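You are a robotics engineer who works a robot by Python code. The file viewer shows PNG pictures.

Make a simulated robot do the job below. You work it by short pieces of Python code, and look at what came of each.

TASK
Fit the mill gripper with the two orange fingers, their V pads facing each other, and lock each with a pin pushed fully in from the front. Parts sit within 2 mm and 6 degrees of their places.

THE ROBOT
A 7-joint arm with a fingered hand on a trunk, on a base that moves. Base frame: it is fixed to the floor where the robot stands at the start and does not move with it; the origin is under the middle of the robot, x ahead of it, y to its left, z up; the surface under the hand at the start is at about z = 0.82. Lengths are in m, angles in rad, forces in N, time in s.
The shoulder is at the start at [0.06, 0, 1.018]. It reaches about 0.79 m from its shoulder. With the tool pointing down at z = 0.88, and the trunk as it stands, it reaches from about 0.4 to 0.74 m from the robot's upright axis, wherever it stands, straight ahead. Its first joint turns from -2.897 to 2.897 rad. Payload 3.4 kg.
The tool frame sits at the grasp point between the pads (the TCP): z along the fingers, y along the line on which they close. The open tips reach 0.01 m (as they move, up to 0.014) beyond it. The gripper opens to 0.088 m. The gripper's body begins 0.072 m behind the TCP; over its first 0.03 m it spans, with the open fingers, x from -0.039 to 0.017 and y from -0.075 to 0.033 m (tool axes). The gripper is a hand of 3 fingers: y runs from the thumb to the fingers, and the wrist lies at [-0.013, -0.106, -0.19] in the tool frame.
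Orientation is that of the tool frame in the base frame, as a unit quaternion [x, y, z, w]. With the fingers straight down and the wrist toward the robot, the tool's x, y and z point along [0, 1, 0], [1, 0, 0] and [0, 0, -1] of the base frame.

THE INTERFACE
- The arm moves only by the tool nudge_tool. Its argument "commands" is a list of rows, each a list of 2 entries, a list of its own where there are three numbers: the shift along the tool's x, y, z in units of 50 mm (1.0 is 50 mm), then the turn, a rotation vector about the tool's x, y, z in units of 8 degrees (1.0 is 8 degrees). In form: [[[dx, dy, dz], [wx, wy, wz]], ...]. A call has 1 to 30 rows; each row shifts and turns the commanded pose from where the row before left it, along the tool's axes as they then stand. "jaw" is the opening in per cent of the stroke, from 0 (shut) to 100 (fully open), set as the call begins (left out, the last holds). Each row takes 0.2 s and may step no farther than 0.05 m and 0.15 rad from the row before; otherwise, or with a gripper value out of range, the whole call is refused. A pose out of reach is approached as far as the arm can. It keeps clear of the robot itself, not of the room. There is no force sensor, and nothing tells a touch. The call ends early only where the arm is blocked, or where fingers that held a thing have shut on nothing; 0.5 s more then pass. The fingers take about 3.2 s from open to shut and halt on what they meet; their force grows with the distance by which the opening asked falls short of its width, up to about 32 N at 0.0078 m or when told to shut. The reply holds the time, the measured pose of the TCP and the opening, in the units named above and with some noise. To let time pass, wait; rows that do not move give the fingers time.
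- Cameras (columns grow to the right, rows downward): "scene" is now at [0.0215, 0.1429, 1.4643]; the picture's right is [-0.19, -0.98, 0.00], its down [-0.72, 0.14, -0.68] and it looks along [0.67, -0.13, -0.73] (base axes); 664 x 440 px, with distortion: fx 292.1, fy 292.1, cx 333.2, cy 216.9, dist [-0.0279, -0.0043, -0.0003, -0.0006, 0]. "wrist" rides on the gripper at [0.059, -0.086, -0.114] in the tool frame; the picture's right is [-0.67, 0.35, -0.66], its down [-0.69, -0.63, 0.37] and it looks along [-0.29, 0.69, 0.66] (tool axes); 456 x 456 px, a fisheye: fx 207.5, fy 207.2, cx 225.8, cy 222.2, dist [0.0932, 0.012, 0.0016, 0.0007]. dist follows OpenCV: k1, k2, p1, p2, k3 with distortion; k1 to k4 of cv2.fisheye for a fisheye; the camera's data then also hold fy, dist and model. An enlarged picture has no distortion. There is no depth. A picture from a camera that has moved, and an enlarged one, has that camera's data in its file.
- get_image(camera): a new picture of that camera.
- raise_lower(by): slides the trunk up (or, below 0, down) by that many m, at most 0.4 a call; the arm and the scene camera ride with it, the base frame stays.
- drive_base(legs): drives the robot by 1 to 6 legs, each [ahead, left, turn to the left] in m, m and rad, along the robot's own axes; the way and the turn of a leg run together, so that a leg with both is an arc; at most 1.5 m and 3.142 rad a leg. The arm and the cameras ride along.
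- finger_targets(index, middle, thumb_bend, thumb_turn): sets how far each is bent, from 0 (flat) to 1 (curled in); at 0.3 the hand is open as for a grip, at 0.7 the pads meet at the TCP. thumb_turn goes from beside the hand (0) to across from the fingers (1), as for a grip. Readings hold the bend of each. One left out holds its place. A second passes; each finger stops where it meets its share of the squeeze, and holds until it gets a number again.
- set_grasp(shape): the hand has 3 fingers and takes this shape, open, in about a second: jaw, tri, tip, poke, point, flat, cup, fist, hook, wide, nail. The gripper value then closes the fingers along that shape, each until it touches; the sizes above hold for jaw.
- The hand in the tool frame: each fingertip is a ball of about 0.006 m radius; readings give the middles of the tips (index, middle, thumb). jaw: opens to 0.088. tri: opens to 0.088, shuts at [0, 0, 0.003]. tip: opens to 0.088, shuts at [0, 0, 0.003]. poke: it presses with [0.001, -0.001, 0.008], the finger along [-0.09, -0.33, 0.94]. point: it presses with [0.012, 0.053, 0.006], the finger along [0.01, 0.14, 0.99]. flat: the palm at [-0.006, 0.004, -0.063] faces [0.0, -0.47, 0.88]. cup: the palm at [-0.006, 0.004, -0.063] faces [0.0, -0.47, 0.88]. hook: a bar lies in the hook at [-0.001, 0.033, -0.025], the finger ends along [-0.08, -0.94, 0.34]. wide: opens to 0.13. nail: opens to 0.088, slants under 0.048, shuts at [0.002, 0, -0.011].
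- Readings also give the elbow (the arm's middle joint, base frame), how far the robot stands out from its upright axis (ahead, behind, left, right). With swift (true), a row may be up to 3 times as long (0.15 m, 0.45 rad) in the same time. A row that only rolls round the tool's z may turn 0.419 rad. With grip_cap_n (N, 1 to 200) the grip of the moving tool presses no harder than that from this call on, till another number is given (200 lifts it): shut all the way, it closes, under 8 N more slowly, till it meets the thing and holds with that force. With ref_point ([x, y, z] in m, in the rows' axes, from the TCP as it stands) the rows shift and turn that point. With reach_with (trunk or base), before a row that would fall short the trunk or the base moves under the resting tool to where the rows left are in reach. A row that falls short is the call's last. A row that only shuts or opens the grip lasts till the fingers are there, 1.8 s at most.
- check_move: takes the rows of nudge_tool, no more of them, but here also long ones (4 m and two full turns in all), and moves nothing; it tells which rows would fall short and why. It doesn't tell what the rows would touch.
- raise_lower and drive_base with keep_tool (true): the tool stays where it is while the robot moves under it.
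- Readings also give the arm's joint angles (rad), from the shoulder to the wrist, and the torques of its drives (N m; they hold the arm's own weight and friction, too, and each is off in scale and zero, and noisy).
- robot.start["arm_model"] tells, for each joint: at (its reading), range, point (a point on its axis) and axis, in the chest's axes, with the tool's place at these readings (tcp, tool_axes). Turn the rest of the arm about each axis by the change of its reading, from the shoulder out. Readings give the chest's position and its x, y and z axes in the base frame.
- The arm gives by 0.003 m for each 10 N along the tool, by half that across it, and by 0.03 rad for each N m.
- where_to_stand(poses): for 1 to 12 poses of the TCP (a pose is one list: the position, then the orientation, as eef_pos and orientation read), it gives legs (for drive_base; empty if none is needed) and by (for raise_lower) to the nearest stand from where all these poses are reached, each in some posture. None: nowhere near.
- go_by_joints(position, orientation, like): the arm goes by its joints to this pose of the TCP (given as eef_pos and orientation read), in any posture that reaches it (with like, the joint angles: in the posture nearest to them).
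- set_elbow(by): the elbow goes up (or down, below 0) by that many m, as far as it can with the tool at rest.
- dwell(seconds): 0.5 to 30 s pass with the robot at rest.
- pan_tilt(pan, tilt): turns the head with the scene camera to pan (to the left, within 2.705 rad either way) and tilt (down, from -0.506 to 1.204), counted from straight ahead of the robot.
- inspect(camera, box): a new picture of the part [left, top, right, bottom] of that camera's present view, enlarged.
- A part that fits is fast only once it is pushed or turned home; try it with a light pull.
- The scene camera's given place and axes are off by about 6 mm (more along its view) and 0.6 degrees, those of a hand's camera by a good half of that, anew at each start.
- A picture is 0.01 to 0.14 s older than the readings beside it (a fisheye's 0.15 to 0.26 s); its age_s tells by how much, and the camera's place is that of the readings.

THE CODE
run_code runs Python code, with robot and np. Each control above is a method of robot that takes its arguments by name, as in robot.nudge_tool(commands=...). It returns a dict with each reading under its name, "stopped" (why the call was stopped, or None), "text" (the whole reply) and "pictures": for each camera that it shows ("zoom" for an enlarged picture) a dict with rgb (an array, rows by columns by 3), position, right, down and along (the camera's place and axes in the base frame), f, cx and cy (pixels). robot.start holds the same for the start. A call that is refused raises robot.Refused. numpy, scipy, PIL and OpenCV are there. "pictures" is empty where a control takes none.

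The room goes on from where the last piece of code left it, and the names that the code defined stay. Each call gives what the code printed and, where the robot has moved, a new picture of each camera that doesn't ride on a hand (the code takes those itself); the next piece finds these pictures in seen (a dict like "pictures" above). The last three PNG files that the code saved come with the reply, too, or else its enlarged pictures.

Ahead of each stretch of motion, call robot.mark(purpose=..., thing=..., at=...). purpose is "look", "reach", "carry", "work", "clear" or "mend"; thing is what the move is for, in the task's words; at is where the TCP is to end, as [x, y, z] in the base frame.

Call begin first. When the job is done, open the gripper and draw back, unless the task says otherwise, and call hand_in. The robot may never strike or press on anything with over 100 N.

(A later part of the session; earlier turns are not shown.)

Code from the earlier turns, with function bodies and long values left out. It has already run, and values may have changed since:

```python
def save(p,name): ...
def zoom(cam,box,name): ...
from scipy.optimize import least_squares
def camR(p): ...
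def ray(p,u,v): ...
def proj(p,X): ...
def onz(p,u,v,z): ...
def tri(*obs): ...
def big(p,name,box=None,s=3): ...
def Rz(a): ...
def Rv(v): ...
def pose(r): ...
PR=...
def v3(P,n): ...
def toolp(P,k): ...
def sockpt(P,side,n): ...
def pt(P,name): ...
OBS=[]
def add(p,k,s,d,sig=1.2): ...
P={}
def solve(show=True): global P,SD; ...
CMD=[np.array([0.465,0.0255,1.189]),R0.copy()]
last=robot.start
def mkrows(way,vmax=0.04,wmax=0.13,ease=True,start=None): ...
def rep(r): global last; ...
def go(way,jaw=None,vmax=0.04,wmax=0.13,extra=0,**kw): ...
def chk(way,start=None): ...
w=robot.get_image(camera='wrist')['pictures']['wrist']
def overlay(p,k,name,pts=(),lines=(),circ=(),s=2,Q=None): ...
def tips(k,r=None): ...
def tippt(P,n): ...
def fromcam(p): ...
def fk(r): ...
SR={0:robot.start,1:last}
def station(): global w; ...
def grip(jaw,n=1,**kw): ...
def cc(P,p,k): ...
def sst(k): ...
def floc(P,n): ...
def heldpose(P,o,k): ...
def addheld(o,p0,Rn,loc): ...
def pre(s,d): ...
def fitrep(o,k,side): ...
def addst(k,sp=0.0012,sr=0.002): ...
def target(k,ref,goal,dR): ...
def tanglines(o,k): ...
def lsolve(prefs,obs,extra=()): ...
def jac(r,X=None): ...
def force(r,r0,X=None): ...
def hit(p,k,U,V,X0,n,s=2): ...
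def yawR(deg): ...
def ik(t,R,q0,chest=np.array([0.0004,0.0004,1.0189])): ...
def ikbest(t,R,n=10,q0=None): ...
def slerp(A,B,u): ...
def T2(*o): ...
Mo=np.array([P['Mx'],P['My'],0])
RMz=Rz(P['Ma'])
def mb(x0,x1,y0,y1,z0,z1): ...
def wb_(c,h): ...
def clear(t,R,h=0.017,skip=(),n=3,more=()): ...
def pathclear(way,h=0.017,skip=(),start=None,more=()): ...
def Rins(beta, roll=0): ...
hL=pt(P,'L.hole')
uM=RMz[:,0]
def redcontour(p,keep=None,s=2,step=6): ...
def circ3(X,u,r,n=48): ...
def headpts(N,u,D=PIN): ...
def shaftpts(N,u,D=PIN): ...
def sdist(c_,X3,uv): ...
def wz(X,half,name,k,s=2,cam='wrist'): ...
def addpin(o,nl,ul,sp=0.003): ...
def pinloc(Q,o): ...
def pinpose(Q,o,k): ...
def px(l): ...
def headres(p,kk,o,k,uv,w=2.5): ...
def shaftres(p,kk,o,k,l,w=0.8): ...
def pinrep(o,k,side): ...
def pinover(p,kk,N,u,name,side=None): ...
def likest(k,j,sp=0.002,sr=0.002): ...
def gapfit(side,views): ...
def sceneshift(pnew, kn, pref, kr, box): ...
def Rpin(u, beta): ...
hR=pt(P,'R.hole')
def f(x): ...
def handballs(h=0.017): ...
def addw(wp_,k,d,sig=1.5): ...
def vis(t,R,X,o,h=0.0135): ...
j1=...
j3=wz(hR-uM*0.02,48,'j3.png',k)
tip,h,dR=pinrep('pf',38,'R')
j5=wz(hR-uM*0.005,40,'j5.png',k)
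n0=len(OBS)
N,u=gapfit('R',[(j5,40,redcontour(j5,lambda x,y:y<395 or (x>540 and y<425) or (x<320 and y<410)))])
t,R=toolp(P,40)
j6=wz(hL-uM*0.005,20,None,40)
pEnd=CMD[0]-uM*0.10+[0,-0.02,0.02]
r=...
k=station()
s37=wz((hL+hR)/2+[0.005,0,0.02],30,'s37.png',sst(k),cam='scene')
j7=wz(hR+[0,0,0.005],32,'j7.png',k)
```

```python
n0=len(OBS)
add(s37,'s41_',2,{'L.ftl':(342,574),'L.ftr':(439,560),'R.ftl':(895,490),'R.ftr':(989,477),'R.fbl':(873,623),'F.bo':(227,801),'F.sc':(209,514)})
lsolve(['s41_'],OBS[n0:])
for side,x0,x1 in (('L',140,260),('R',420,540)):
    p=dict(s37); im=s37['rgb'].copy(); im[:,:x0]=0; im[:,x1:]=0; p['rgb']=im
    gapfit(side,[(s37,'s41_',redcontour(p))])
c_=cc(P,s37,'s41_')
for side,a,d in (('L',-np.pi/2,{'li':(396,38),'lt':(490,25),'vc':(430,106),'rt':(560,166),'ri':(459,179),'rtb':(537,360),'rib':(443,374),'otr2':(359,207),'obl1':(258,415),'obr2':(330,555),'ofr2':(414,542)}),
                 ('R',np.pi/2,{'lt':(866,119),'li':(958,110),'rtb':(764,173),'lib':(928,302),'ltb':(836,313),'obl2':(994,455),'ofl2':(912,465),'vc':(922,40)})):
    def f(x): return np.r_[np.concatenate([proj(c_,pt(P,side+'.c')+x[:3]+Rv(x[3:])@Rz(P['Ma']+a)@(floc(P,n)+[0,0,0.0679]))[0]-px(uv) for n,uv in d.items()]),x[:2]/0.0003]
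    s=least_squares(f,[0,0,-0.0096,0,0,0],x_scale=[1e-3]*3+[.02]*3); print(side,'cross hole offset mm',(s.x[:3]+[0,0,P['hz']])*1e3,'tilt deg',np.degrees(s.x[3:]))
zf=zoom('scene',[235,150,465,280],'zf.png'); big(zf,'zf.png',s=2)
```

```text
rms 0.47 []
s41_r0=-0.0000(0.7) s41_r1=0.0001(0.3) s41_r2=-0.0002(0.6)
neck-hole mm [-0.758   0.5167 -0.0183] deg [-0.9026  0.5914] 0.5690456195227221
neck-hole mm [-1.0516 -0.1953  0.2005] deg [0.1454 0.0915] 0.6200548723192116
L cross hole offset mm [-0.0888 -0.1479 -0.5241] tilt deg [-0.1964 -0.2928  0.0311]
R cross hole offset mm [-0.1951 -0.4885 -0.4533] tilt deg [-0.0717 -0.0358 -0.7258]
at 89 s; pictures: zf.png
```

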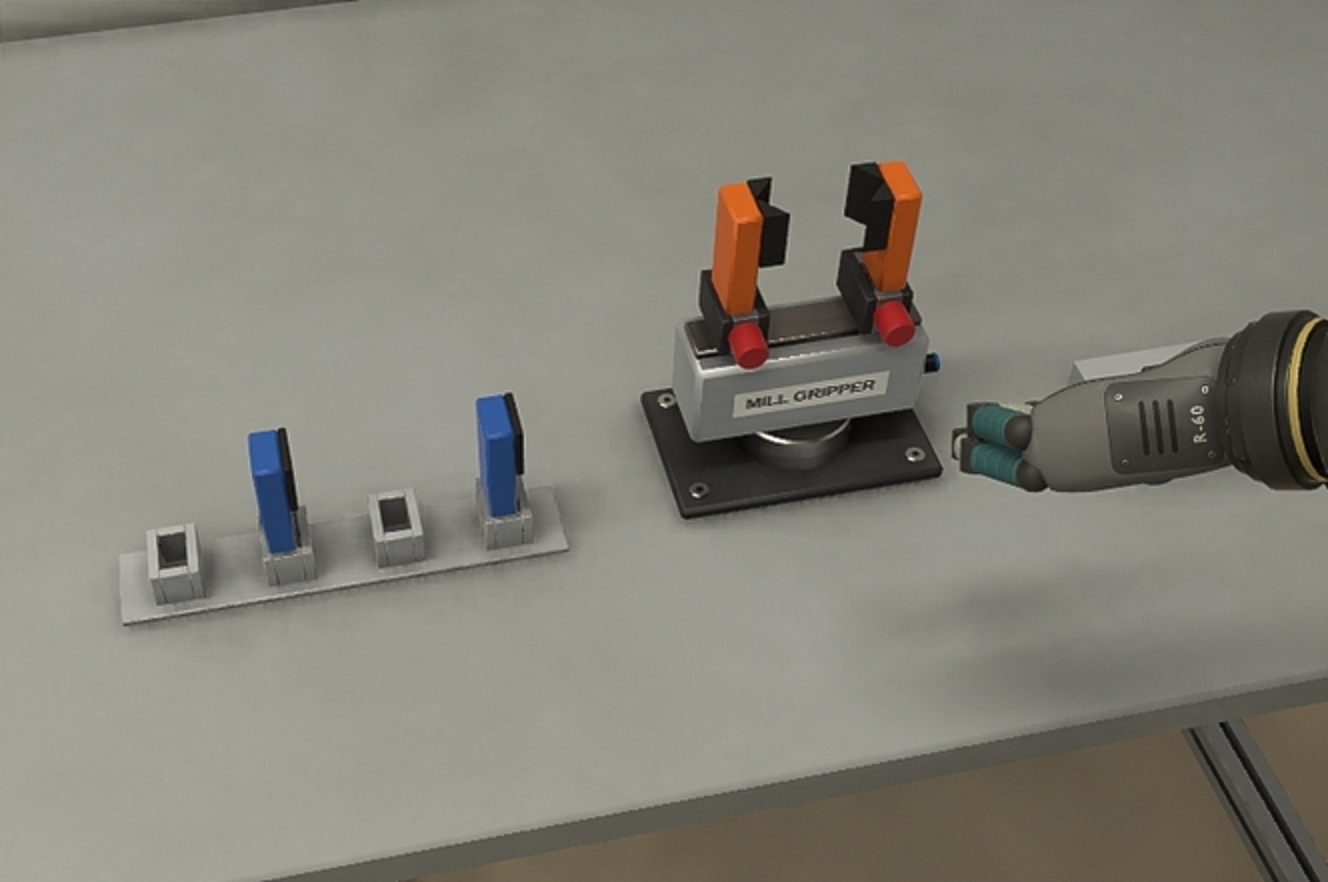

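```python
n0=len(OBS)
add(j7,41,2,{'F.rb':(238,639),'F.rt':(438,722),'R.fbr':(238,420)})
addw(w,41,{'F.sFR':(263,546),'F.sFL':(353,430),'F.bd':(221,713),'F.bh':(181,748)},3)
lsolve(['k41'],OBS[n0:])
def half(p,x0,x1):
    q=dict(p); im=p['rgb'].copy(); im[:,:x0]=0; im[:,x1:]=0; q['rgb']=im; return q
gapfit('R',[(s37,'s41_',redcontour(half(s37,420,540))),(j7,41,px([(298,432),(305,455),(325,475),(345,486),(375,490),(400,487)]*5))])
gapfit('L',[(s37,'s41_',redcontour(half(s37,140,260))),(j6,40,redcontour(j6,lambda x,y:y<470))])
```

```text
rms 0.91 []
k41p0=0.0021(0.5) k41r0=-0.0007(1.7) k41p1=0.0019(0.3) k41r1=0.0028(1.9) k41p2=0.0029(0.3) k41r2=-0.0085(1.9)
neck-hole mm [-0.3624 -0.5847 -0.3348] deg [-0.1188  0.7087] 0.6200066471542782
neck-hole mm [-0.0056  0.3826 -0.4248] deg [-0.1569  0.6701] 0.5195934491267584
at 89 s; pictures: none, as the robot has not moved
```

Request:
hand_in()

```text
Handed in.
```

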